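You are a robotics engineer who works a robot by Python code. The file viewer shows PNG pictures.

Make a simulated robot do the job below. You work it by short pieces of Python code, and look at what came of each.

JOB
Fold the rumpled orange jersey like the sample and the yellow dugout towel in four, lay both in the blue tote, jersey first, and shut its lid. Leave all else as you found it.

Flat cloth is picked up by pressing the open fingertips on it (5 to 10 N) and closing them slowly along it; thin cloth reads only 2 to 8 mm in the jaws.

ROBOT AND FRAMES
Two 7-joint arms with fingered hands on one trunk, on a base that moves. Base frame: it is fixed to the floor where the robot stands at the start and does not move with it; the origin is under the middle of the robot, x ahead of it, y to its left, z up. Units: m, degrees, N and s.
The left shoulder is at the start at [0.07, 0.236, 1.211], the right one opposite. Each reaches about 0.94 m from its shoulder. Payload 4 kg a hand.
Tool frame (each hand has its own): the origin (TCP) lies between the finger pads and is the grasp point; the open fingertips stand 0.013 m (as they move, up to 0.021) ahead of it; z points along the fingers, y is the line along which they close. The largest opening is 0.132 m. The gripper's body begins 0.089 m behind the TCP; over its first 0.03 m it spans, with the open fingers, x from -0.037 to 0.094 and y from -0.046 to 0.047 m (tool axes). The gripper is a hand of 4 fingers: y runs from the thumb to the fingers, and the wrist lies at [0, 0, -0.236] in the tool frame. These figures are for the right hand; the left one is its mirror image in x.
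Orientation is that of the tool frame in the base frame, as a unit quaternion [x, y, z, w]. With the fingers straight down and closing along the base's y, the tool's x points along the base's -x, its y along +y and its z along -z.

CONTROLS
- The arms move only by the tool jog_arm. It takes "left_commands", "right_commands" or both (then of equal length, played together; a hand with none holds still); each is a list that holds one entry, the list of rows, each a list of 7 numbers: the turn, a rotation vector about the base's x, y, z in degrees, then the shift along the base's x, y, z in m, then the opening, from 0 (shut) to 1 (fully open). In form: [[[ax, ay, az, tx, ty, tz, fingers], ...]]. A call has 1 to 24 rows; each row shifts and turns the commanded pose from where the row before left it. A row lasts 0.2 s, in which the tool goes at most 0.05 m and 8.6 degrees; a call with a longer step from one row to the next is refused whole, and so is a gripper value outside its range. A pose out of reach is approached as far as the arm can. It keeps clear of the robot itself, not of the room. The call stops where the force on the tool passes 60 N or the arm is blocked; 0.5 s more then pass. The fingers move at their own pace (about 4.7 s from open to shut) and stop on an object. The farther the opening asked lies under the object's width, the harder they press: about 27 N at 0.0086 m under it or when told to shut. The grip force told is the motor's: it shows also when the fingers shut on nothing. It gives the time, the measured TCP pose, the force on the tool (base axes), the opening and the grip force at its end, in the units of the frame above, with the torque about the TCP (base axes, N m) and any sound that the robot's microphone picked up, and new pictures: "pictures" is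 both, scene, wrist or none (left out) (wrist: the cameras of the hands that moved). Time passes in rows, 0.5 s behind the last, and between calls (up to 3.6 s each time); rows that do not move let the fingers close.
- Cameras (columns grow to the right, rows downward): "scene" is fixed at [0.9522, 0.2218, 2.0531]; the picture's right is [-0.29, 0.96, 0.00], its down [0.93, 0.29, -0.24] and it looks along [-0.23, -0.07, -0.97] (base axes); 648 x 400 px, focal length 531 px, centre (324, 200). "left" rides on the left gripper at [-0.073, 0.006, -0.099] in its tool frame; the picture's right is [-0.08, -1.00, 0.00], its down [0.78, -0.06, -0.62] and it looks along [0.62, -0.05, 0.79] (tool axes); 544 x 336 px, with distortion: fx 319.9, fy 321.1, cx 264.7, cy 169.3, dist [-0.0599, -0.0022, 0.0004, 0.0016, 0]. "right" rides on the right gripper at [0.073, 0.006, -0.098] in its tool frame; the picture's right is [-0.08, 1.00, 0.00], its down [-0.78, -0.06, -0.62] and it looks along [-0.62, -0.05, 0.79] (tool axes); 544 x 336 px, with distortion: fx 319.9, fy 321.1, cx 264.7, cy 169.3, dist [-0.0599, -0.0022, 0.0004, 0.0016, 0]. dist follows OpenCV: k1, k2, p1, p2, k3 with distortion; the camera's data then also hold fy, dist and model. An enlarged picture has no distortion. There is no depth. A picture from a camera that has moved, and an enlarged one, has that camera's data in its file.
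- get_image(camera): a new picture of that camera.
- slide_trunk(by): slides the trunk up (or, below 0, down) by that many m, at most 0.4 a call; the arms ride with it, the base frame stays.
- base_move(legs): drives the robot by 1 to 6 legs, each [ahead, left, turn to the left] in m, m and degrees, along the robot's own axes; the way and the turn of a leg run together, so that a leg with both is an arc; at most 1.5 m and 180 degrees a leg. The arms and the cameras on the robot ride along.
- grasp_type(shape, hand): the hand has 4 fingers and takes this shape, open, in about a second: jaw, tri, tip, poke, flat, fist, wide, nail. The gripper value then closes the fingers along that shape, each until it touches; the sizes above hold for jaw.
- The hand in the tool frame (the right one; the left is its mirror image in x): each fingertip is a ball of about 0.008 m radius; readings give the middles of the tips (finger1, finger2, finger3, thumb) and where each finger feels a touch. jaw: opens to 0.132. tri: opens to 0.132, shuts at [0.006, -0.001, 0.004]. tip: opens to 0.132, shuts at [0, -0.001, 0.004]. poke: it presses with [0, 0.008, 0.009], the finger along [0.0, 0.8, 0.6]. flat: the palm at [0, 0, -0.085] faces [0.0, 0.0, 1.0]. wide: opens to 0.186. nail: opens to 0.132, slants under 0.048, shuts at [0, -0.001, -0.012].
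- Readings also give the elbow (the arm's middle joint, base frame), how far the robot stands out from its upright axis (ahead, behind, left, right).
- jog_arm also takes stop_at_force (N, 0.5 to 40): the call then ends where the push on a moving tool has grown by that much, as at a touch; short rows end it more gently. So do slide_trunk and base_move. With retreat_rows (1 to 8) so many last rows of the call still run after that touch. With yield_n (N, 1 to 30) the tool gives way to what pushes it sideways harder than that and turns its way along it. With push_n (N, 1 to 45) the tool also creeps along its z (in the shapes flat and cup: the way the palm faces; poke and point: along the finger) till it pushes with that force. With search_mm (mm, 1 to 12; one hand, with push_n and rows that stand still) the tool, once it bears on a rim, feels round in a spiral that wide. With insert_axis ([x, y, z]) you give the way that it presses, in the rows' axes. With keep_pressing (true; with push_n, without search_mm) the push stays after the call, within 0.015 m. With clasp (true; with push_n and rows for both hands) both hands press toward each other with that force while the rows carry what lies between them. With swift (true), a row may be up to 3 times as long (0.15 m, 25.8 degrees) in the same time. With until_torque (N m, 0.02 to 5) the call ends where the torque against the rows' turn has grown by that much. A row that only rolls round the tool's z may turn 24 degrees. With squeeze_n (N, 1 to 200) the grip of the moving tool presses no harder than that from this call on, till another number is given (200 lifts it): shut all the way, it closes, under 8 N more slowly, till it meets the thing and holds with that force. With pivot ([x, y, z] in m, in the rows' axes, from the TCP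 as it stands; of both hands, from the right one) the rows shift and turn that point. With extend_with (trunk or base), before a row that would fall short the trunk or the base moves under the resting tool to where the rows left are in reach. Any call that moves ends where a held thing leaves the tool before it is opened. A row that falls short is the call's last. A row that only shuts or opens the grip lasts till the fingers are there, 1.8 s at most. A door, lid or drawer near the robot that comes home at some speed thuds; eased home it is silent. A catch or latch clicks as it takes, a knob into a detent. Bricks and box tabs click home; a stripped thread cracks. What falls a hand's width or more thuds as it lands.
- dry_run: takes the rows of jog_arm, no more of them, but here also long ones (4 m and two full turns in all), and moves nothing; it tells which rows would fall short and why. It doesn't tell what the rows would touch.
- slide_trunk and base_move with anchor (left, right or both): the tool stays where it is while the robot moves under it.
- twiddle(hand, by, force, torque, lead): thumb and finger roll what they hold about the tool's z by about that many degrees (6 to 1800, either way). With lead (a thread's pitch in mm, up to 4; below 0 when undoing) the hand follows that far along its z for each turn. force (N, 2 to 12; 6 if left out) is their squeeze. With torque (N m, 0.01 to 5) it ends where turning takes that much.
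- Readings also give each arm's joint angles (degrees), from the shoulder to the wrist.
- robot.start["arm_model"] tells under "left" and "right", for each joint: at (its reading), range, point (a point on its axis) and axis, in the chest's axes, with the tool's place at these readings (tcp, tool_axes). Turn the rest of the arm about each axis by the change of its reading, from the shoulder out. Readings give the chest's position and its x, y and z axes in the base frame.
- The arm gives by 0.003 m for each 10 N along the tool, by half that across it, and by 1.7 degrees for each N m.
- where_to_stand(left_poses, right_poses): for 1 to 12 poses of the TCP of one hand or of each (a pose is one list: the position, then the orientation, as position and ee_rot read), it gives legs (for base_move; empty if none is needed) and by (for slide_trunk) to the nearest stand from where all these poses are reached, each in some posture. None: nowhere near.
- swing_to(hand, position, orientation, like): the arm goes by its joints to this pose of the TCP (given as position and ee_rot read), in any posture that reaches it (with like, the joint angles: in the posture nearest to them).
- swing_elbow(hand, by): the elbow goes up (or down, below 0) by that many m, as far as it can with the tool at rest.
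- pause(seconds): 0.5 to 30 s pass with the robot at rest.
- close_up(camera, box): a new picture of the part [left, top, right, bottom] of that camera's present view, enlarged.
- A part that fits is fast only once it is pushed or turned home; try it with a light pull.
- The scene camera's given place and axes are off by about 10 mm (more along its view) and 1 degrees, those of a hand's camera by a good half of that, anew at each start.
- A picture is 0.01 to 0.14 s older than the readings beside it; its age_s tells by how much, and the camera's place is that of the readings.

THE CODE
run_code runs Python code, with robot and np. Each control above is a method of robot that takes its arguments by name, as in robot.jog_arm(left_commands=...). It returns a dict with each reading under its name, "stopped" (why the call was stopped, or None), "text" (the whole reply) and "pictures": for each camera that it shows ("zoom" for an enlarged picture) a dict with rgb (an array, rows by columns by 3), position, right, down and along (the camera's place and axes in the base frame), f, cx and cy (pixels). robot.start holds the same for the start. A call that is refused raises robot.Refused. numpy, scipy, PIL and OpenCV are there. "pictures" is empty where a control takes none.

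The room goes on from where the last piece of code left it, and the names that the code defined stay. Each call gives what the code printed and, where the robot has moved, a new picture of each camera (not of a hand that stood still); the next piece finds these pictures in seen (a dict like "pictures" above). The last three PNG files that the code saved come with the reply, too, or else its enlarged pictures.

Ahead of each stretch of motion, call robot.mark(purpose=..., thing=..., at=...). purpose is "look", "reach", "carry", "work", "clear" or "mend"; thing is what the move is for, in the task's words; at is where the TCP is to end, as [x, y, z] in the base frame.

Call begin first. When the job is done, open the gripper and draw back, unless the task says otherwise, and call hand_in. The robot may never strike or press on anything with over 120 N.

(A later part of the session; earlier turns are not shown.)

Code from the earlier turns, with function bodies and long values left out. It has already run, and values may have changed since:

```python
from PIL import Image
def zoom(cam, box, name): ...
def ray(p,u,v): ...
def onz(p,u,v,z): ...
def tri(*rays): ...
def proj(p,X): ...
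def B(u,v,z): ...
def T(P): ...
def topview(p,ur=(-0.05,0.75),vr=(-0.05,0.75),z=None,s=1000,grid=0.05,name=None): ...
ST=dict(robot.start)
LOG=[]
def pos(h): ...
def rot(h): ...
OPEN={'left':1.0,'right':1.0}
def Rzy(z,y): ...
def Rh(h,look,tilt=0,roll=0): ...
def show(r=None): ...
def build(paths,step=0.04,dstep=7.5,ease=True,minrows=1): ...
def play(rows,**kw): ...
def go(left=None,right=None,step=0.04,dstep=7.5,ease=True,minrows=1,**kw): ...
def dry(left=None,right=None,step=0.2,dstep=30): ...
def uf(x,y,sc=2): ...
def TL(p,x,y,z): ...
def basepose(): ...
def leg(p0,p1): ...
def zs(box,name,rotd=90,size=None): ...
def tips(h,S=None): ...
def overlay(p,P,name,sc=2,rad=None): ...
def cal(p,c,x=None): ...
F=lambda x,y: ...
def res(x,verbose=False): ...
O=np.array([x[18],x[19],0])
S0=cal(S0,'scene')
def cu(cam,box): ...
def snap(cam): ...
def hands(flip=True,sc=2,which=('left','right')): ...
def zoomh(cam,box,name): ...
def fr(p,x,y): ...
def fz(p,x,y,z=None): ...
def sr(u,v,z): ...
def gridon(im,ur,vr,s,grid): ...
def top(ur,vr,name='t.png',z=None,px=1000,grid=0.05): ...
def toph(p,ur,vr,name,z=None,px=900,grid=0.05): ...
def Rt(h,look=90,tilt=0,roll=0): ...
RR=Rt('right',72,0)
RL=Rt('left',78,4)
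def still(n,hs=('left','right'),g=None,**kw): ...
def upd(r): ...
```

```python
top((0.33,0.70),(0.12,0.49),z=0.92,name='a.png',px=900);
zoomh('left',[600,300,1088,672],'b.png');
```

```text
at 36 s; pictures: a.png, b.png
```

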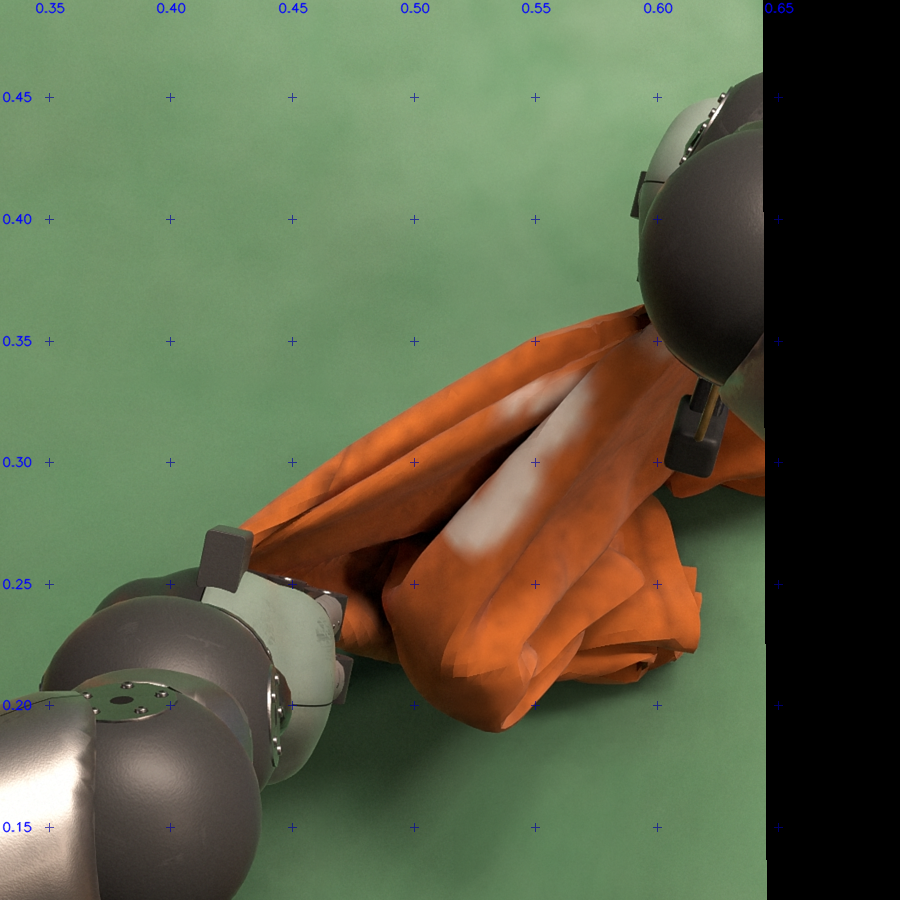

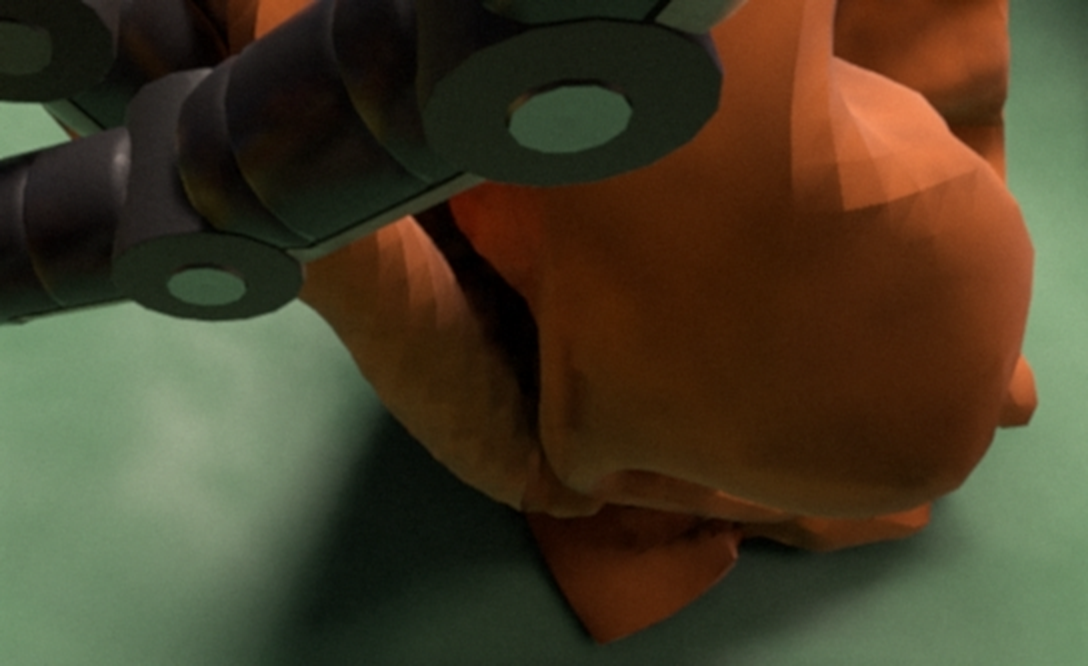

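```python
Lp=[(B(0.40,0.30,1.10),Rt('left',65,20),0),(B(0.345,0.44,1.345),Rt('left',62,48),0)]
Rp=[(B(0.61,0.41,1.10),Rt('right',80,20),0),(B(0.585,0.47,1.345),Rt('right',85,48),0)]
r=dry(Lp,Rp)
if 'every row' in r['text']:
    robot.mark(purpose='work',thing='rumpled orange jersey',at=Rp[-1][0].tolist())
    go(Lp,Rp,step=0.035);show();H8=hands()
    top((0.25,0.68),(0.2,0.63),z=1.15,name='a.png',px=900);
```

```text
13 rows: every row is in reach
left fingertips at the last pose, as now bent (base frame): [[0.703, 0.404, 1.329], [0.734, 0.421, 1.339], [0.721, 0.434, 1.361], [0.718, 0.419, 1.344]]
right fingertips at the last pose, as now bent (base frame): [[0.951, 0.503, 1.327], [0.926, 0.52, 1.339], [0.95, 0.532, 1.363], [0.942, 0.517, 1.344]]
L uvz [0.3442 0.4399 1.3442] F [5.1, -0.3, -1.1] open 0.0 grip 26.9 q [142.9, 31.6, -118.4, 75.2, -52.3, 27.3, 29.6]
R uvz [0.5832 0.4708 1.3453] F [-4.7, -0.9, 0.2] open 0.0 grip 27.0 q [139.7, 2.9, -118.1, 56.6, -70.3, 14.4, 59.6]
t 43.5 stopped None base [1.0858, -0.2295, 106.7] trunk [-0.689, 0.251]
at 49 s; pictures: scene, right, left, left.png, right.png, a.png
```

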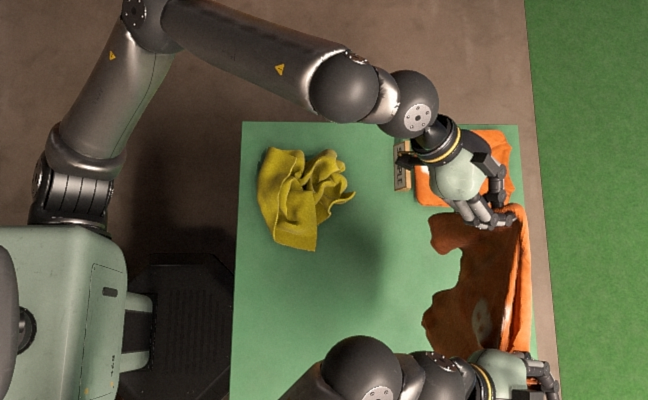

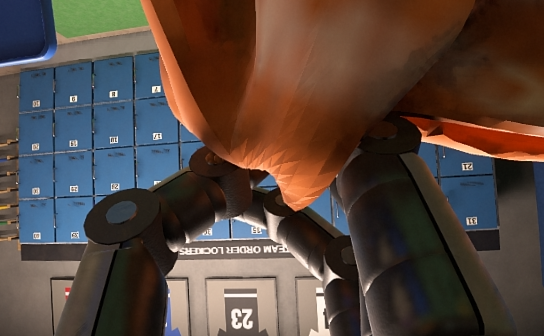

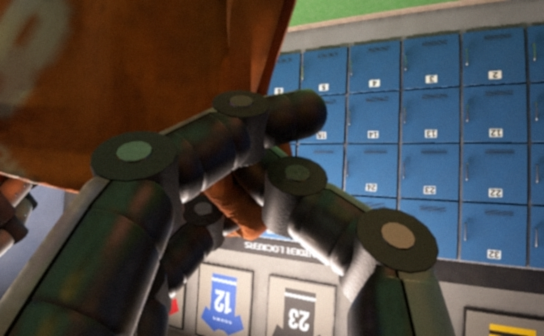

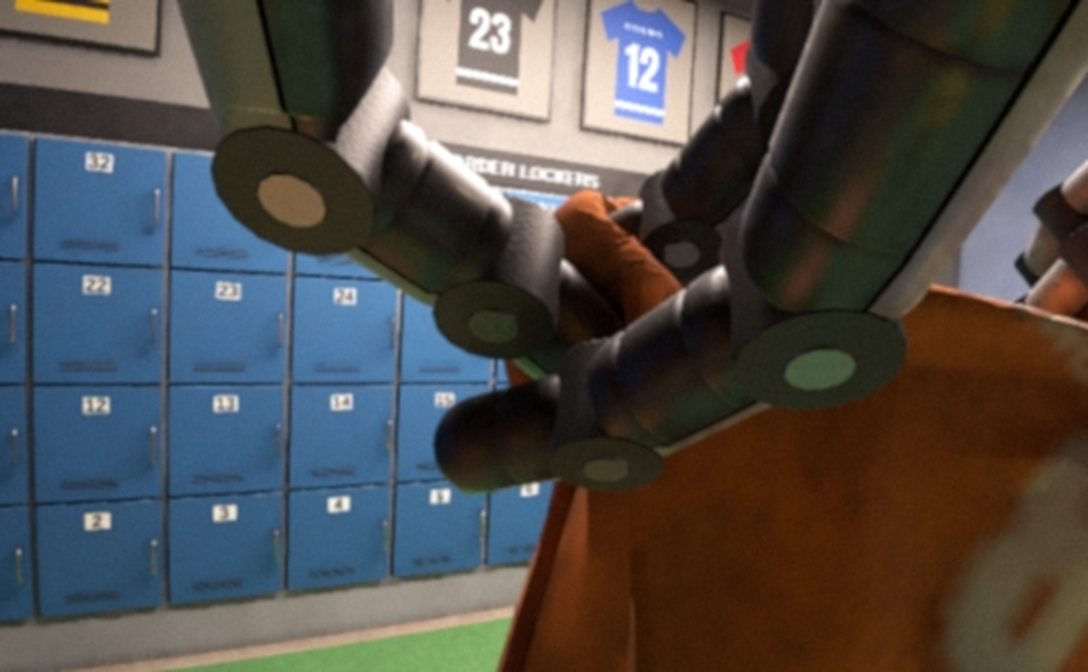

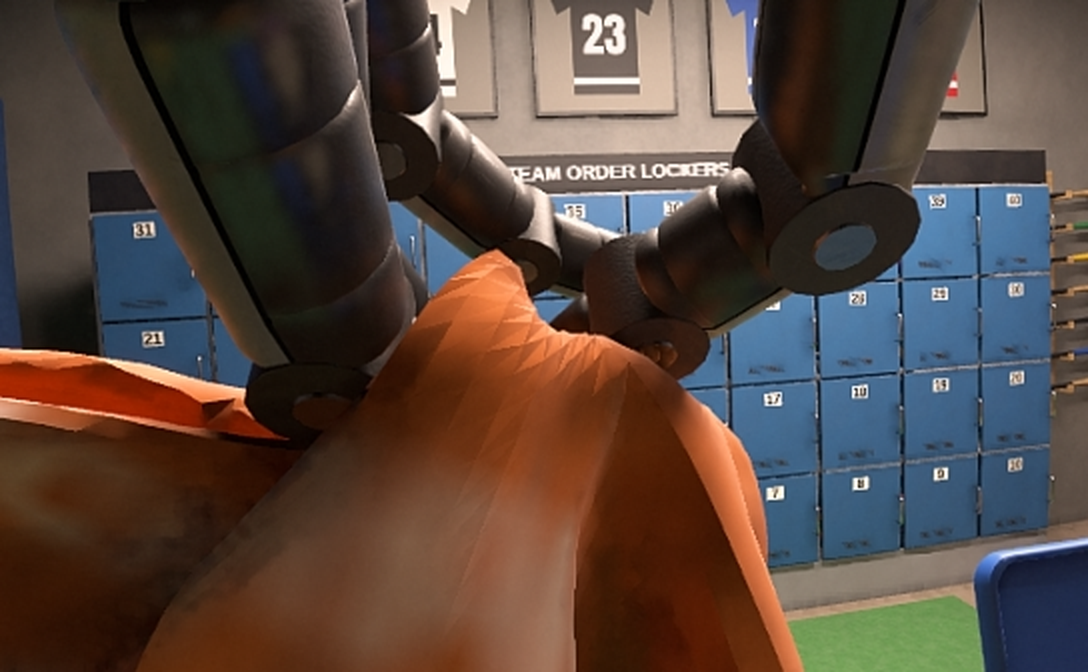

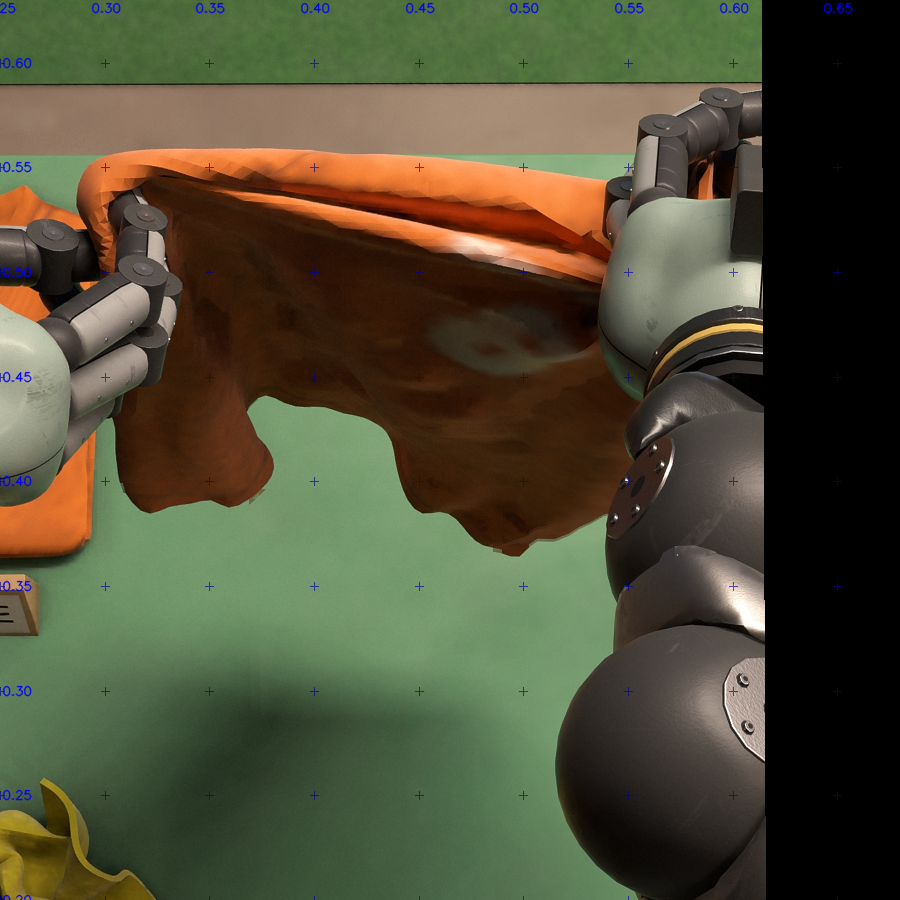

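```python
show()
robot.mark(purpose='work',thing='rumpled orange jersey',at=B(0.60,0.60,1.345).tolist())
r=upd(robot.base_move(legs=[[0.125,-0.02,0]]));show();print(basepose())
Lp=[(B(0.40,0.65,1.315),Rt('left',55,50),0),(B(0.355,0.47,1.06),Rt('left',40,25),0),(B(0.315,0.33,0.89),Rt('left',25,8),0),(B(0.295,0.265,0.84),Rt('left',20,3),0)]
Rp=[(B(0.622,0.585,1.315),Rt('right',80,45),0),(B(0.578,0.395,1.06),Rt('right',70,28),0),(B(0.538,0.25,0.89),Rt('right',62,18),0),(B(0.518,0.183,0.845),Rt('right',60,15),0)]
r=dry(Lp,Rp)
```

```text
L uvz [0.3442 0.4399 1.3442] F [5.1, -0.3, -1.1] open 0.0 grip 26.9 q [142.9, 31.6, -118.4, 75.2, -52.3, 27.3, 29.6]
R uvz [0.5832 0.4708 1.3453] F [-4.7, -0.9, 0.2] open 0.0 grip 27.0 q [139.7, 2.9, -118.1, 56.6, -70.3, 14.4, 59.6]
t 43.5 stopped None base [1.0858, -0.2295, 106.7] trunk [-0.689, 0.251]
L uvz [0.3643 0.5651 1.3448] F [5.3, -0.4, -0.9] open 0.0 grip 27.4 q [143.0, 31.7, -118.4, 75.3, -52.3, 27.2, 29.6]
R uvz [0.6035 0.5963 1.3453] F [-4.6, -1.0, 0.4] open 0.0 grip 27.6 q [139.8, 2.9, -118.1, 56.5, -70.3, 14.3, 59.5]
t 51.3 stopped None base [1.0707, -0.1031, 106.3] trunk [-0.689, 0.251]
(np.float64(0.5361204621187313), np.float64(-0.15957381487501301), np.float64(90.04800073934206))
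20 rows: every row is in reach
left fingertips at the last pose, as now bent (base frame): [[0.696, 0.233, 0.841], [0.731, 0.224, 0.833], [0.742, 0.248, 0.837], [0.722, 0.236, 0.84]]
right fingertips at the last pose, as now bent (base frame): [[0.957, 0.198, 0.837], [0.943, 0.227, 0.836], [0.973, 0.239, 0.853], [0.958, 0.22, 0.844]]
at 52 s; pictures: scene, right, left
```

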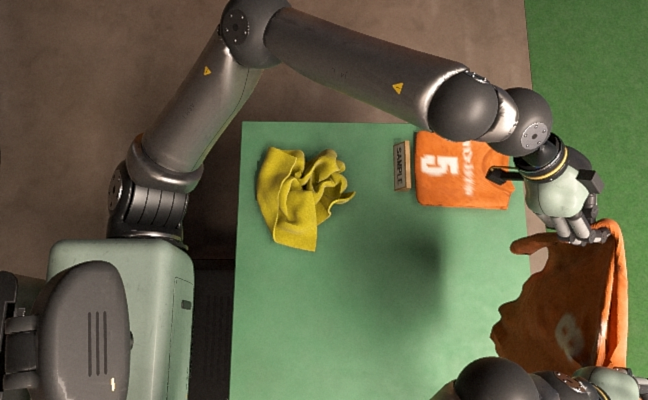

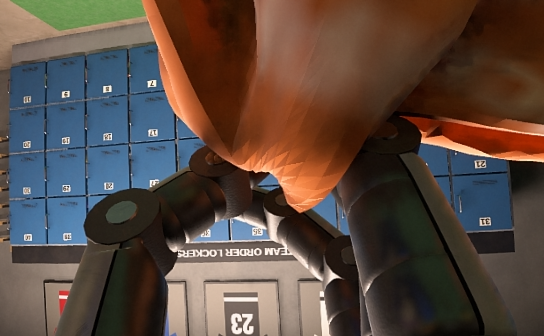

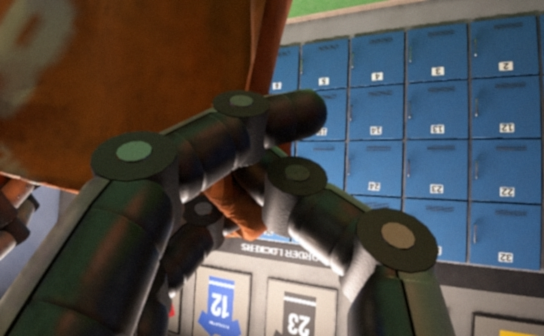

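```python
p=cu('scene',[440,205,648,400]);Image.fromarray(p['rgb']).resize((1296,800),Image.LANCZOS).rotate(90,expand=True).save('a.png')
dB=B(0.0202,0.1254,0)-O
def tri2(r1,q2):
    o,d=r1;X,e=tri((o+dB,d),ray(S0,*q2));return T(X).round(3),np.round(e,4)
print(tri2(sr(0.32,0.385,1.15),(511,247)),tri2(sr(0.497,0.365,1.15),(492,334)),tri2(sr(0.375,0.44,1.15),(529,256)),tri2(sr(0.45,0.385,1.15),(499,308)))
```

```text
(array([0.379, 0.475, 1.298]), array([0.0093, 0.0093])) (array([0.515, 0.502, 1.093]), array([0.0022, 0.0022])) (array([0.377, 0.588, 1.07 ]), array([0.0068, 0.0068])) (array([0.465, 0.531, 1.055]), array([0.0006, 0.0006]))
at 55 s; pictures: a.png
```

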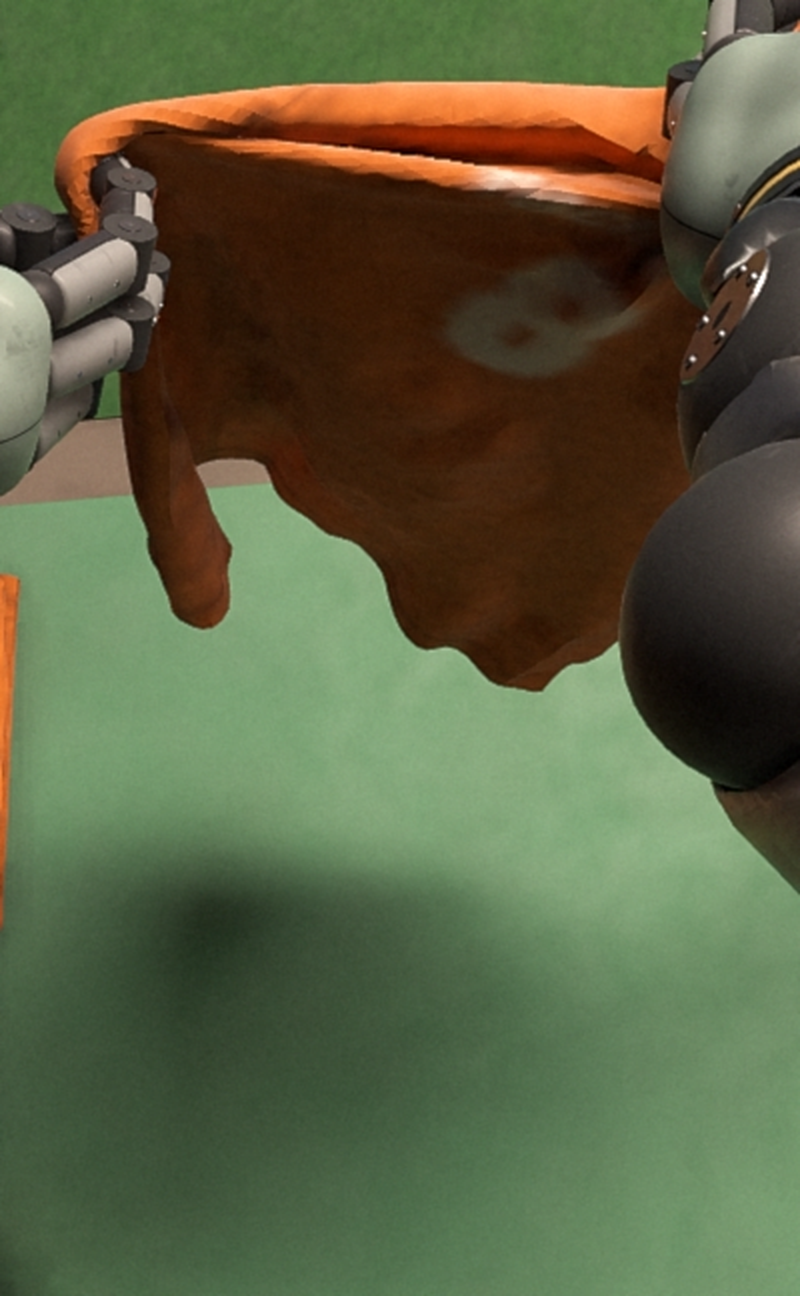

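```python
Lp=[(B(0.40,0.655,1.26),Rt('left',55,45),0),(B(0.358,0.485,1.05),Rt('left',40,25),0),(B(0.317,0.335,0.89),Rt('left',25,8),0),(B(0.297,0.268,0.84),Rt('left',20,3),0)]
Rp=[(B(0.622,0.595,1.26),Rt('right',80,42),0),(B(0.578,0.41,1.05),Rt('right',70,28),0),(B(0.538,0.255,0.89),Rt('right',62,18),0),(B(0.518,0.186,0.845),Rt('right',60,15),0)]
robot.mark(purpose='work',thing='rumpled orange jersey',at=Rp[-1][0].tolist())
go(Lp,Rp,step=0.03);show();H9=hands()
top((0.15,0.70),(0.1,0.70),name='a.png',px=1000);
```

```text
L uvz [0.297  0.2669 0.8402] F [2.0, -0.7, 0.1] open 0.0 grip 27.4 q [108.4, 49.1, -124.8, 124.0, -63.3, -1.4, 0.4]
R uvz [0.5178 0.1844 0.846 ] F [-1.9, 0.9, -0.1] open 0.0 grip 26.9 q [110.8, -11.3, -116.4, 122.6, -68.4, -3.2, 160.2]
t 61.2 stopped None base [1.0707, -0.1032, 106.3] trunk [-0.689, 0.251]
at 61 s; pictures: scene, right, left, left.png, right.png, a.png
```

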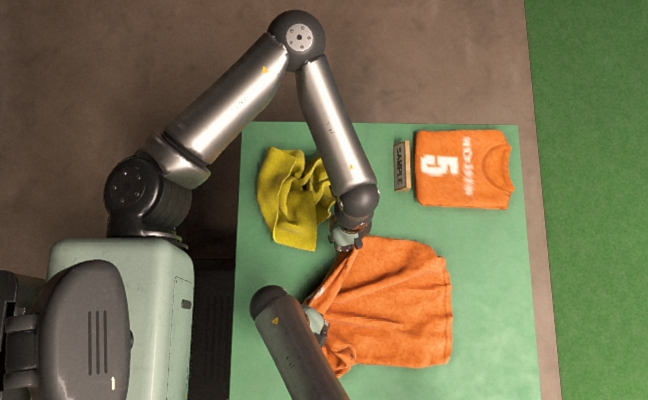

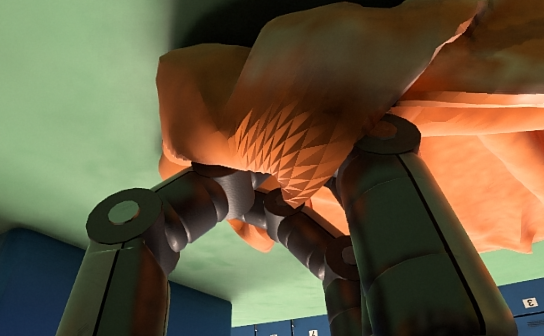

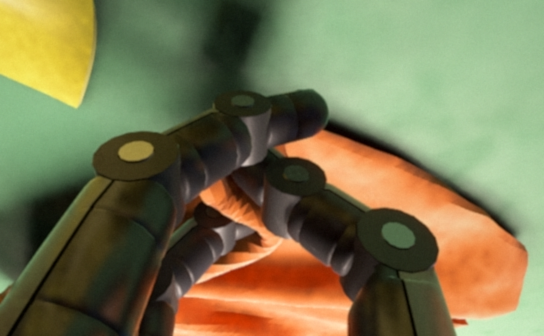

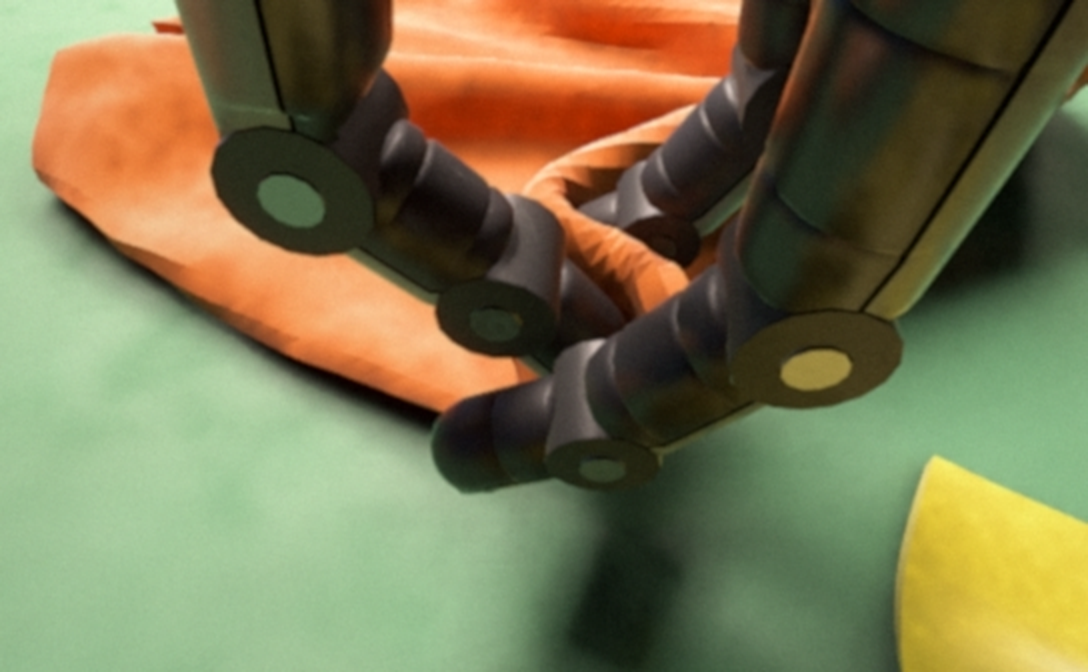

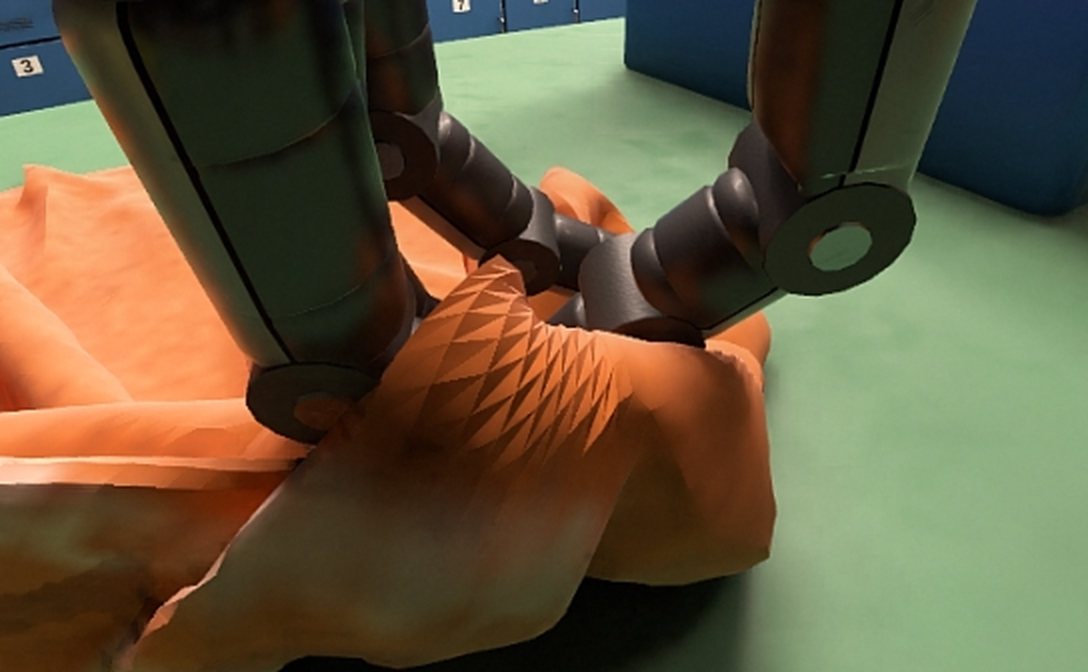

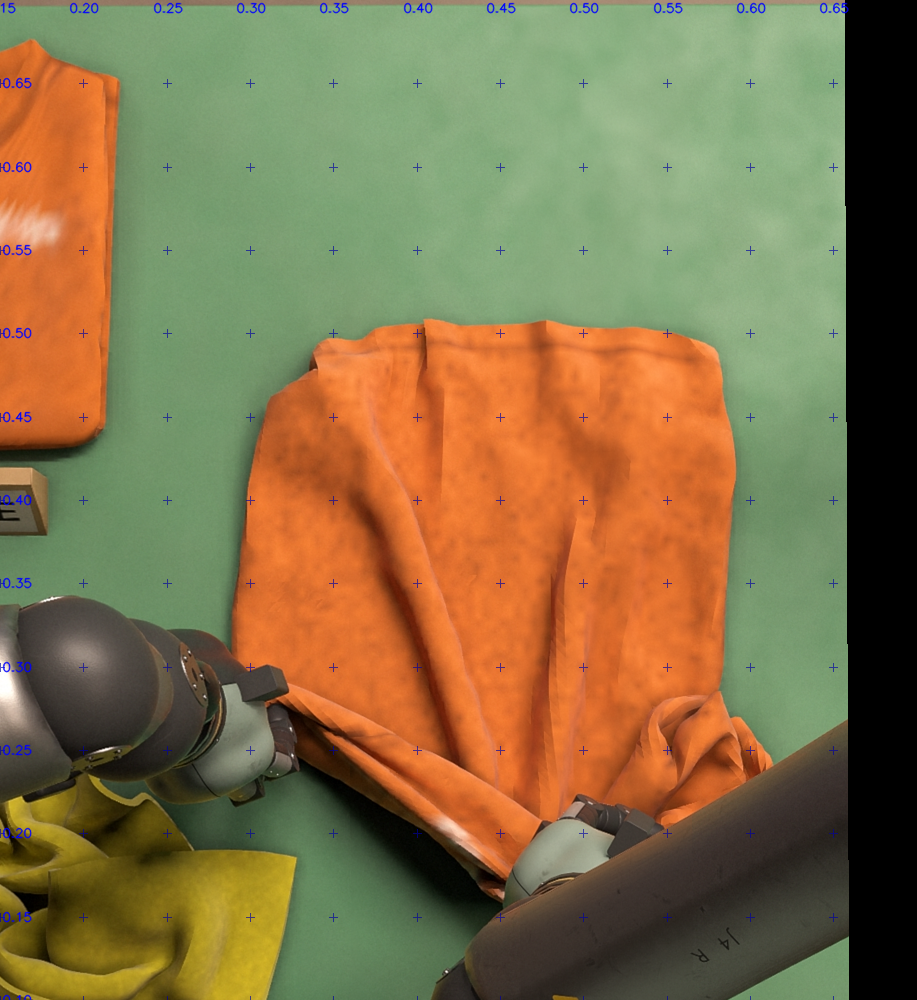

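```python
robot.mark(purpose='clear',thing='rumpled orange jersey',at=B(0.66,0.13,1.0).tolist())
go(right=[(B(0.515,0.17,0.835),Rt('right',62,10),0.7)],minrows=6,ease=False)
still(8,('right',))
go(right=[(B(0.525,0.175,0.92),Rt('right',70,8),0.7),(B(0.67,0.14,1.01),Rt('right',115,0),0.8)],step=0.03);show()
H10=hands(which=('right',))
top((0.25,0.67),(0.05,0.47),z=0.815,name='a.png',px=1000);
```

```text
L uvz [0.2971 0.267  0.8401] F [-0.2, 0.4, 0.5] open 0.0 grip 27.3 q [108.3, 49.2, -124.9, 123.9, -63.2, -1.4, 0.4]
R uvz [0.6237 0.1533 1.0002] F [0.0, -0.3, -0.2] open 0.104 grip 0.1 q [122.8, 28.1, -96.9, 144.2, -71.9, 22.3, 103.3]
t 68.0 stopped None base [1.0707, -0.1031, 106.3] trunk [-0.689, 0.251]
at 68 s; pictures: scene, right, right.png, a.png
```

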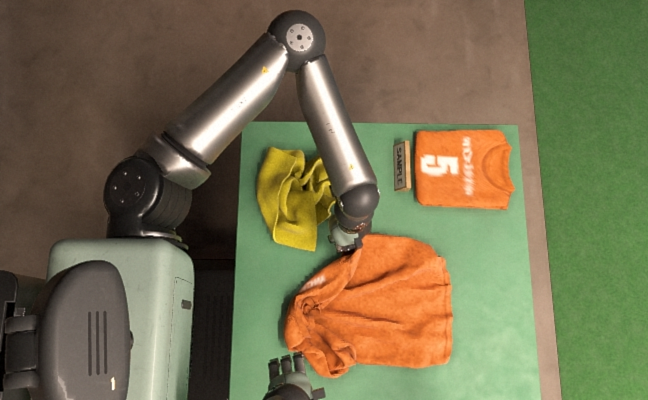

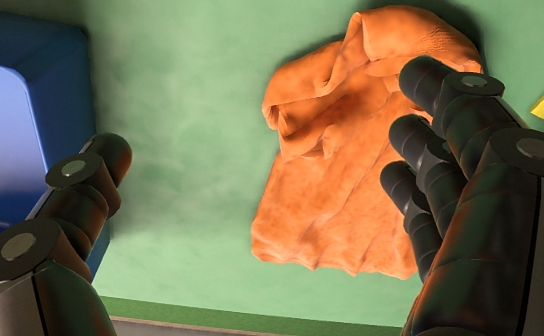

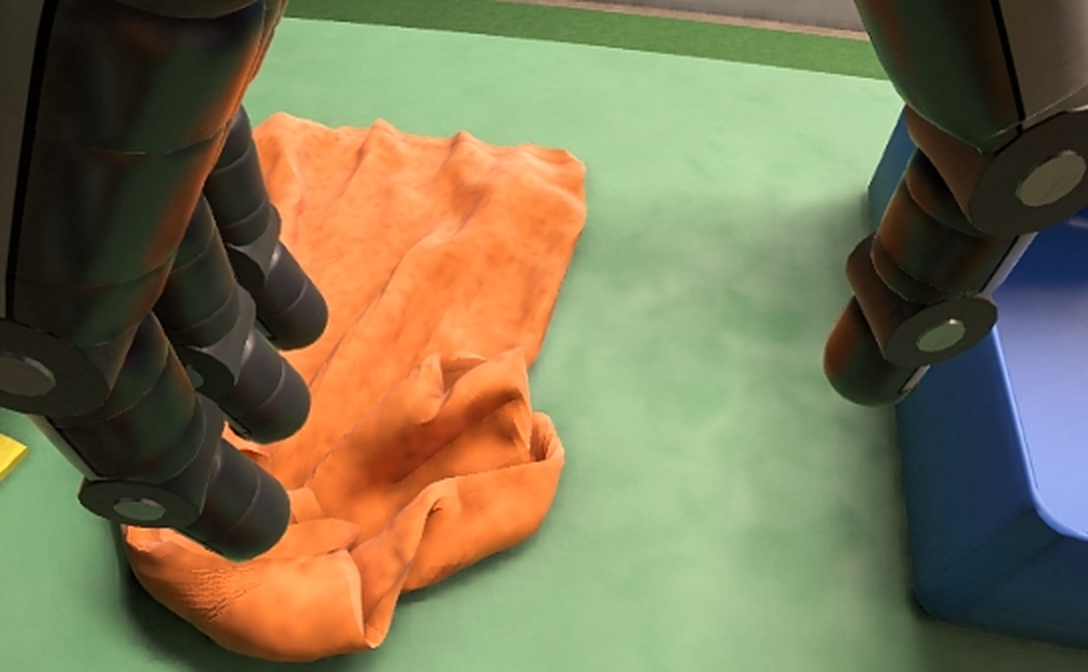

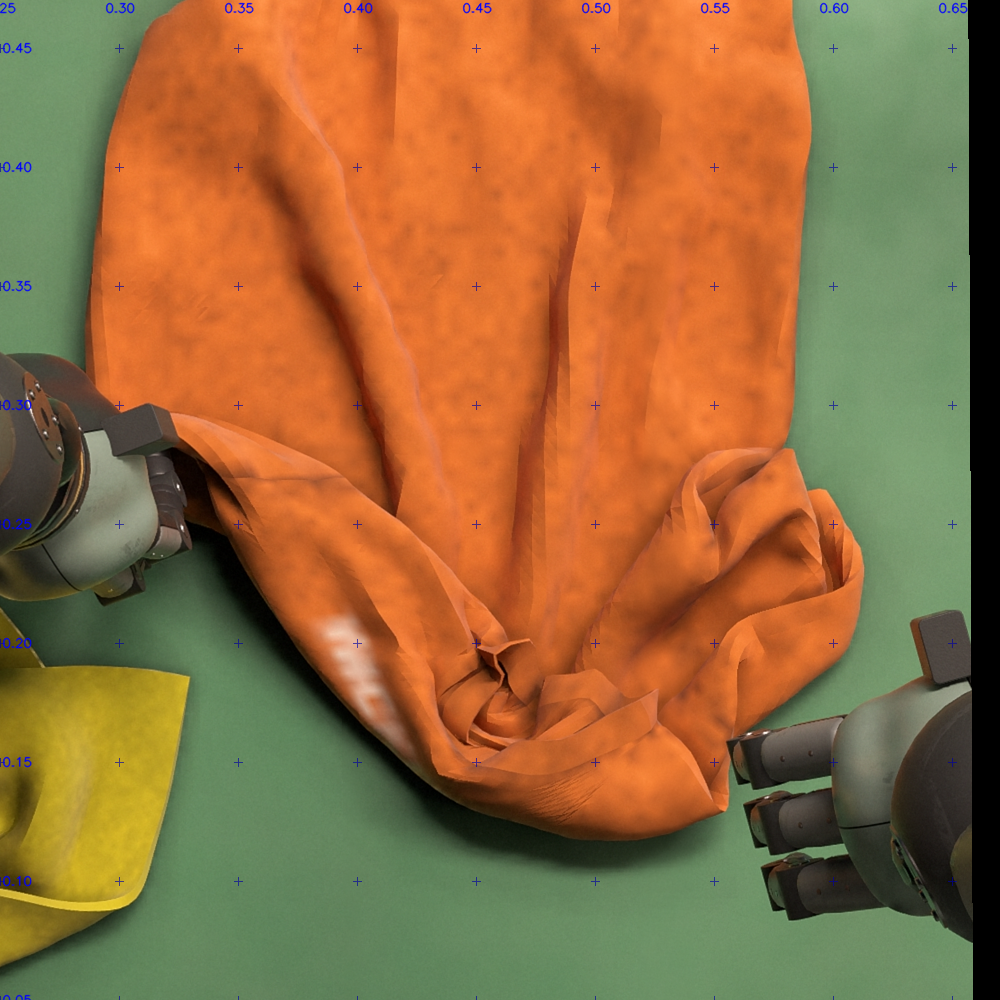

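```python
top((0.28,0.45),(0.39,0.56),z=0.808,name='a.png',px=800,grid=0.02);
top((0.46,0.63),(0.39,0.56),z=0.808,name='b.png',px=800,grid=0.02);
zoomh('left',[0,0,420,260],'c.png');
```

```text
at 68 s; pictures: a.png, b.png, c.png
```

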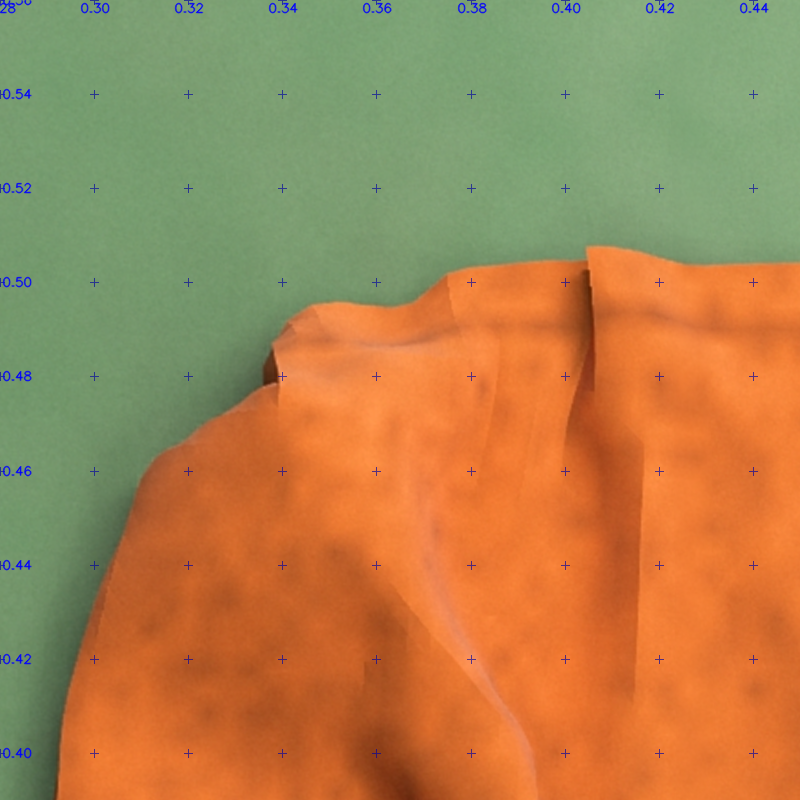

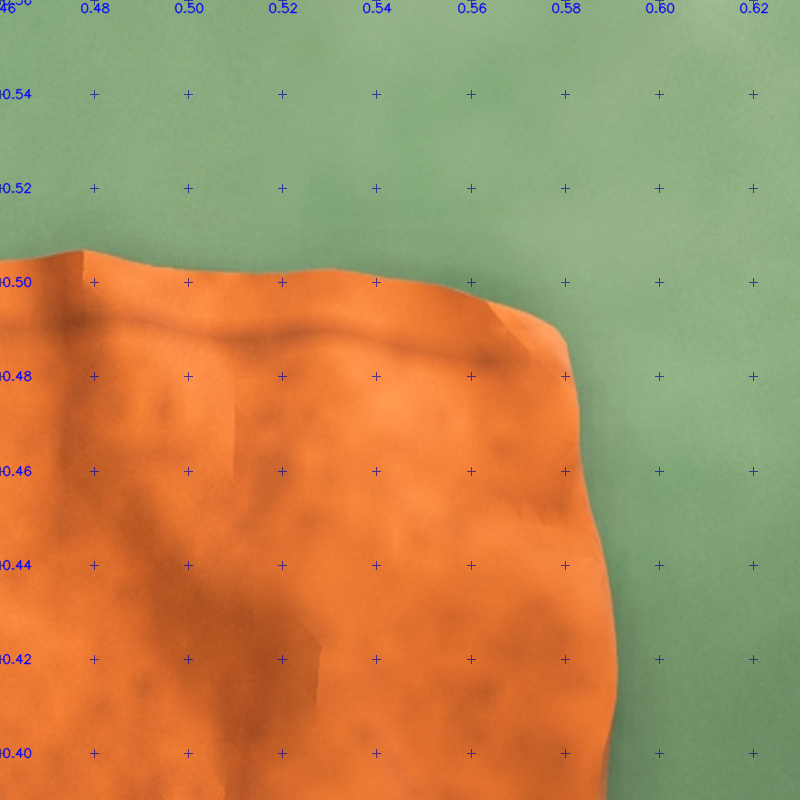

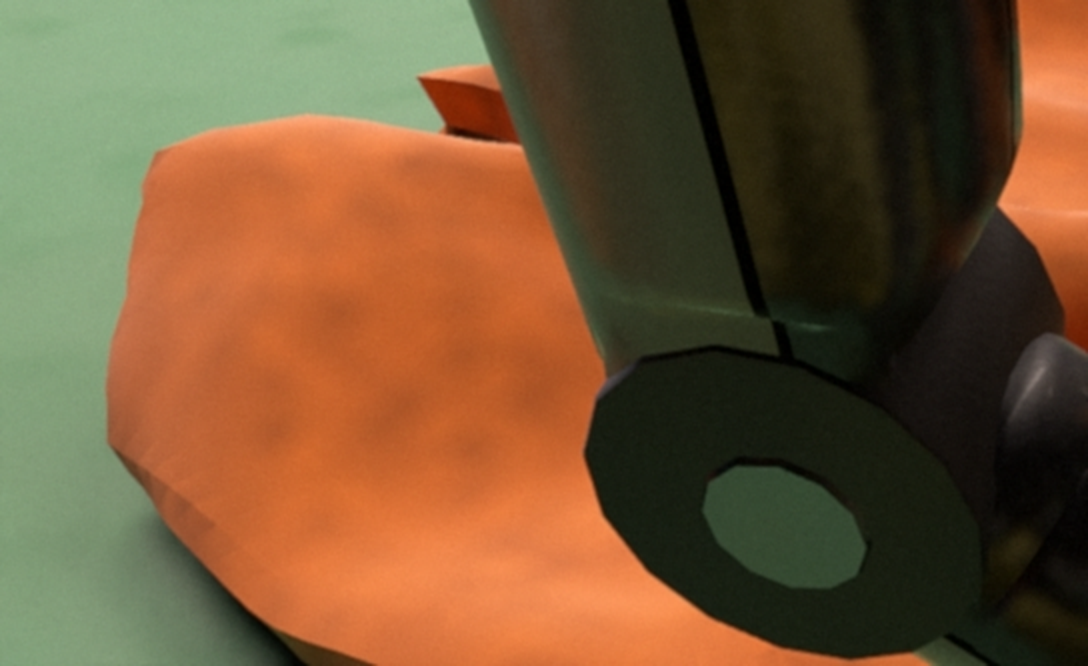

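```python
robot.mark(purpose='clear',thing='rumpled orange jersey',at=B(0.29,0.27,0.90).tolist())
go(left=[(B(0.297,0.267,0.835),None,0.5)],minrows=11,ease=False)
Lp=[(B(0.285,0.28,0.91),Rt('left',35,0),0.5),(B(0.352,0.475,0.885),Rt('left',90,0),0.45)]
Rp=[(B(0.61,0.28,0.98),Rt('right',100,0),0.6),(B(0.562,0.47,0.885),Rt('right',90,0),0.45)]
robot.mark(purpose='reach',thing='rumpled orange jersey',at=Lp[-1][0].tolist())
go(Lp,Rp);show();H11=hands()
```

```text
L uvz [0.3517 0.4753 0.8855] F [-0.3, -0.1, 0.2] open 0.06 grip 0.0 q [102.9, 20.8, -116.9, 71.6, -72.5, 18.1, 50.1]
R uvz [0.561  0.4698 0.8848] F [0.2, -0.2, -0.1] open 0.0588 grip 0.1 q [104.6, 1.0, -122.5, 64.3, -66.4, 26.3, 65.1]
t 77.9 stopped None base [1.0707, -0.1032, 106.3] trunk [-0.689, 0.251]
at 78 s; pictures: scene, right, left, left.png, right.png
```

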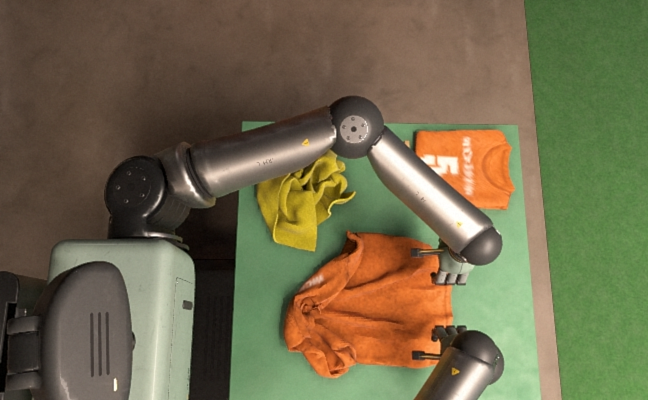

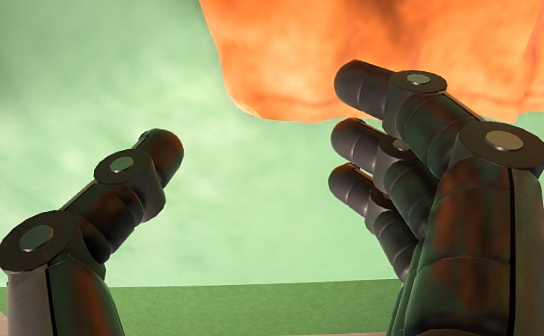

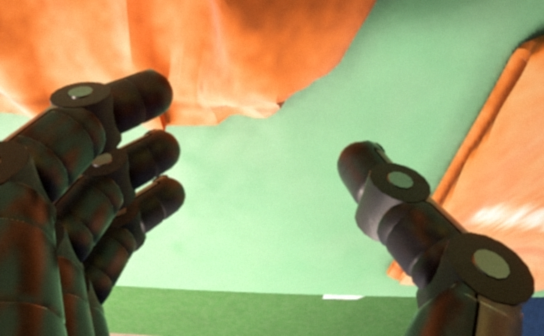

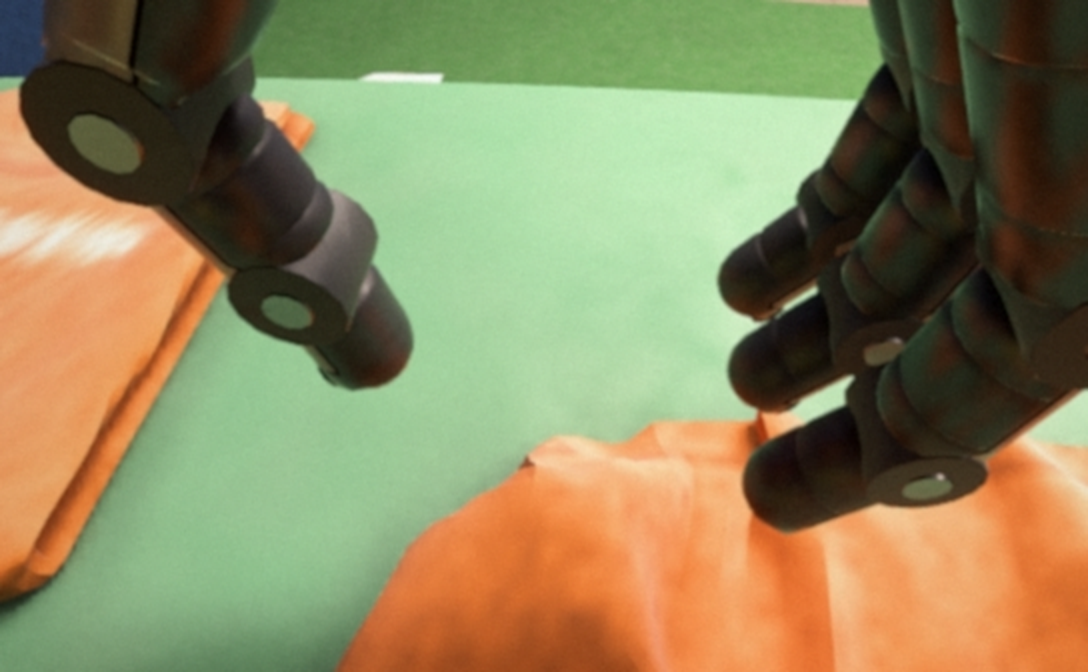

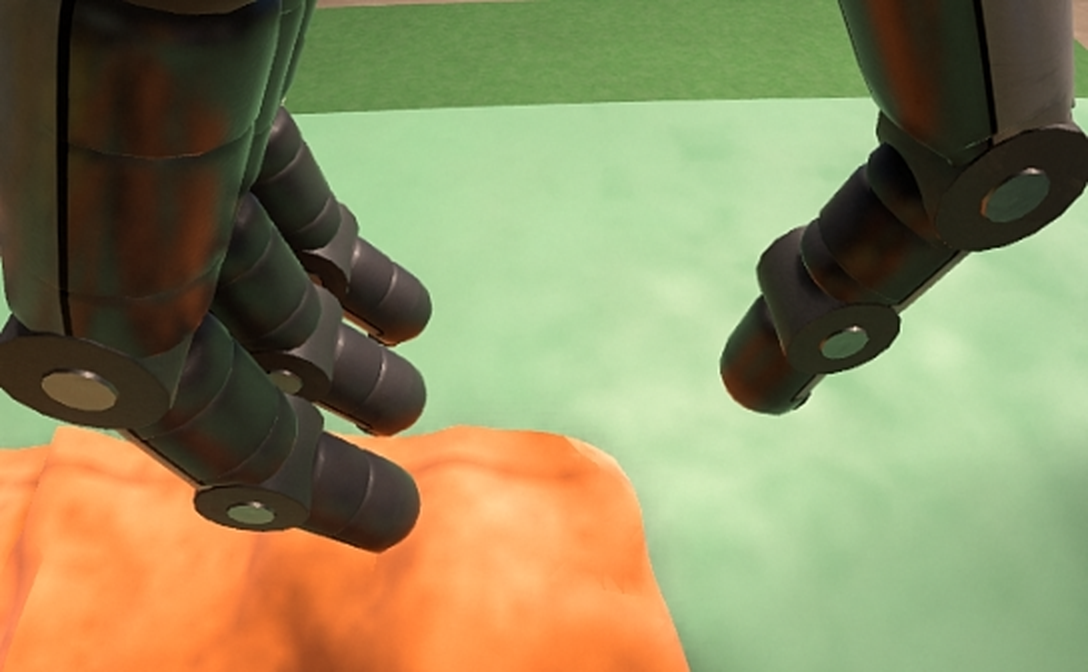

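```python
def pinch(hs,f=6,n=14,settle=4):
    rows={h:[[0,0,0,0,0,0,OPEN[h]]]*settle+[[0,0,0,0,0,0,float(g)] for g in np.linspace(OPEN[h],0,n+1)[1:]]+[[0,0,0,0,0,0,0.0]]*2 for h in hs}
    r=play(rows,push_n=f);show()
    for h in hs: print(h,ST[h+'_fingertips'],ST.get(h+'_touch'))
    return r
go([(B(0.356,0.482,0.8195),None,0.42)],[(B(0.567,0.474,0.819),None,0.42)],step=0.02);show()
pinch(('left','right'))
robot.mark(purpose='work',thing='rumpled orange jersey',at=B(0.36,0.48,0.94).tolist())
go([(B(0.36,0.478,0.94),None,0)],[(B(0.57,0.472,0.90),None,0)],step=0.02);show();H12=hands()
top((0.24,0.67),(0.2,0.63),z=0.86,name='a.png',px=900);
```

```text
L uvz [0.3559 0.4822 0.8206] F [-0.1, -0.2, 2.4] open 0.0562 grip 0.0 q [96.6, 17.9, -119.9, 66.3, -66.4, 16.4, 49.5]
R uvz [0.5679 0.4741 0.8201] F [0.1, 0.1, 0.6] open 0.0558 grip 0.2 q [97.6, 0.2, -124.7, 60.0, -62.4, 22.8, 63.7]
t 79.4 stopped None base [1.0707, -0.1032, 106.3] trunk [-0.689, 0.251]
L uvz [0.3573 0.4827 0.8194] F [1.5, -0.5, 6.7] open 0.005 grip 27.0 q [96.3, 17.6, -119.7, 65.7, -66.4, 16.3, 49.7]
R uvz [0.5667 0.4743 0.8182] F [-1.1, -0.2, 7.3] open 0.0036 grip 26.9 q [97.2, 0.2, -124.6, 59.7, -62.2, 22.7, 63.6]
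t 85.9 stopped None base [1.0707, -0.1032, 106.3] trunk [-0.689, 0.251]
left [[-0.023, 0.0054, 0.0023], [0.0004, 0.0168, 0.0057], [0.0234, -0.0013, -0.0002], [0.0002, 0.0004, -0.001]] None
right [[0.023, 0.0006, 0.0008], [0.0, 0.0159, 0.0045], [-0.0226, -0.0026, -0.0002], [-0.0001, -0.0005, -0.0021]] None
L uvz [0.3598 0.4776 0.9372] F [2.0, 0.5, -0.1] open 0.0 grip 27.4 q [109.8, 18.8, -120.1, 72.4, -73.1, 24.4, 52.0]
R uvz [0.5704 0.4724 0.8972] F [-2.0, -0.6, 0.1] open 0.0 grip 26.9 q [105.2, 2.6, -120.8, 64.8, -68.5, 25.8, 63.5]
t 88.0 stopped None base [1.0707, -0.1032, 106.3] trunk [-0.689, 0.251]
at 90 s; pictures: scene, right, left, left.png, right.png, a.png
```

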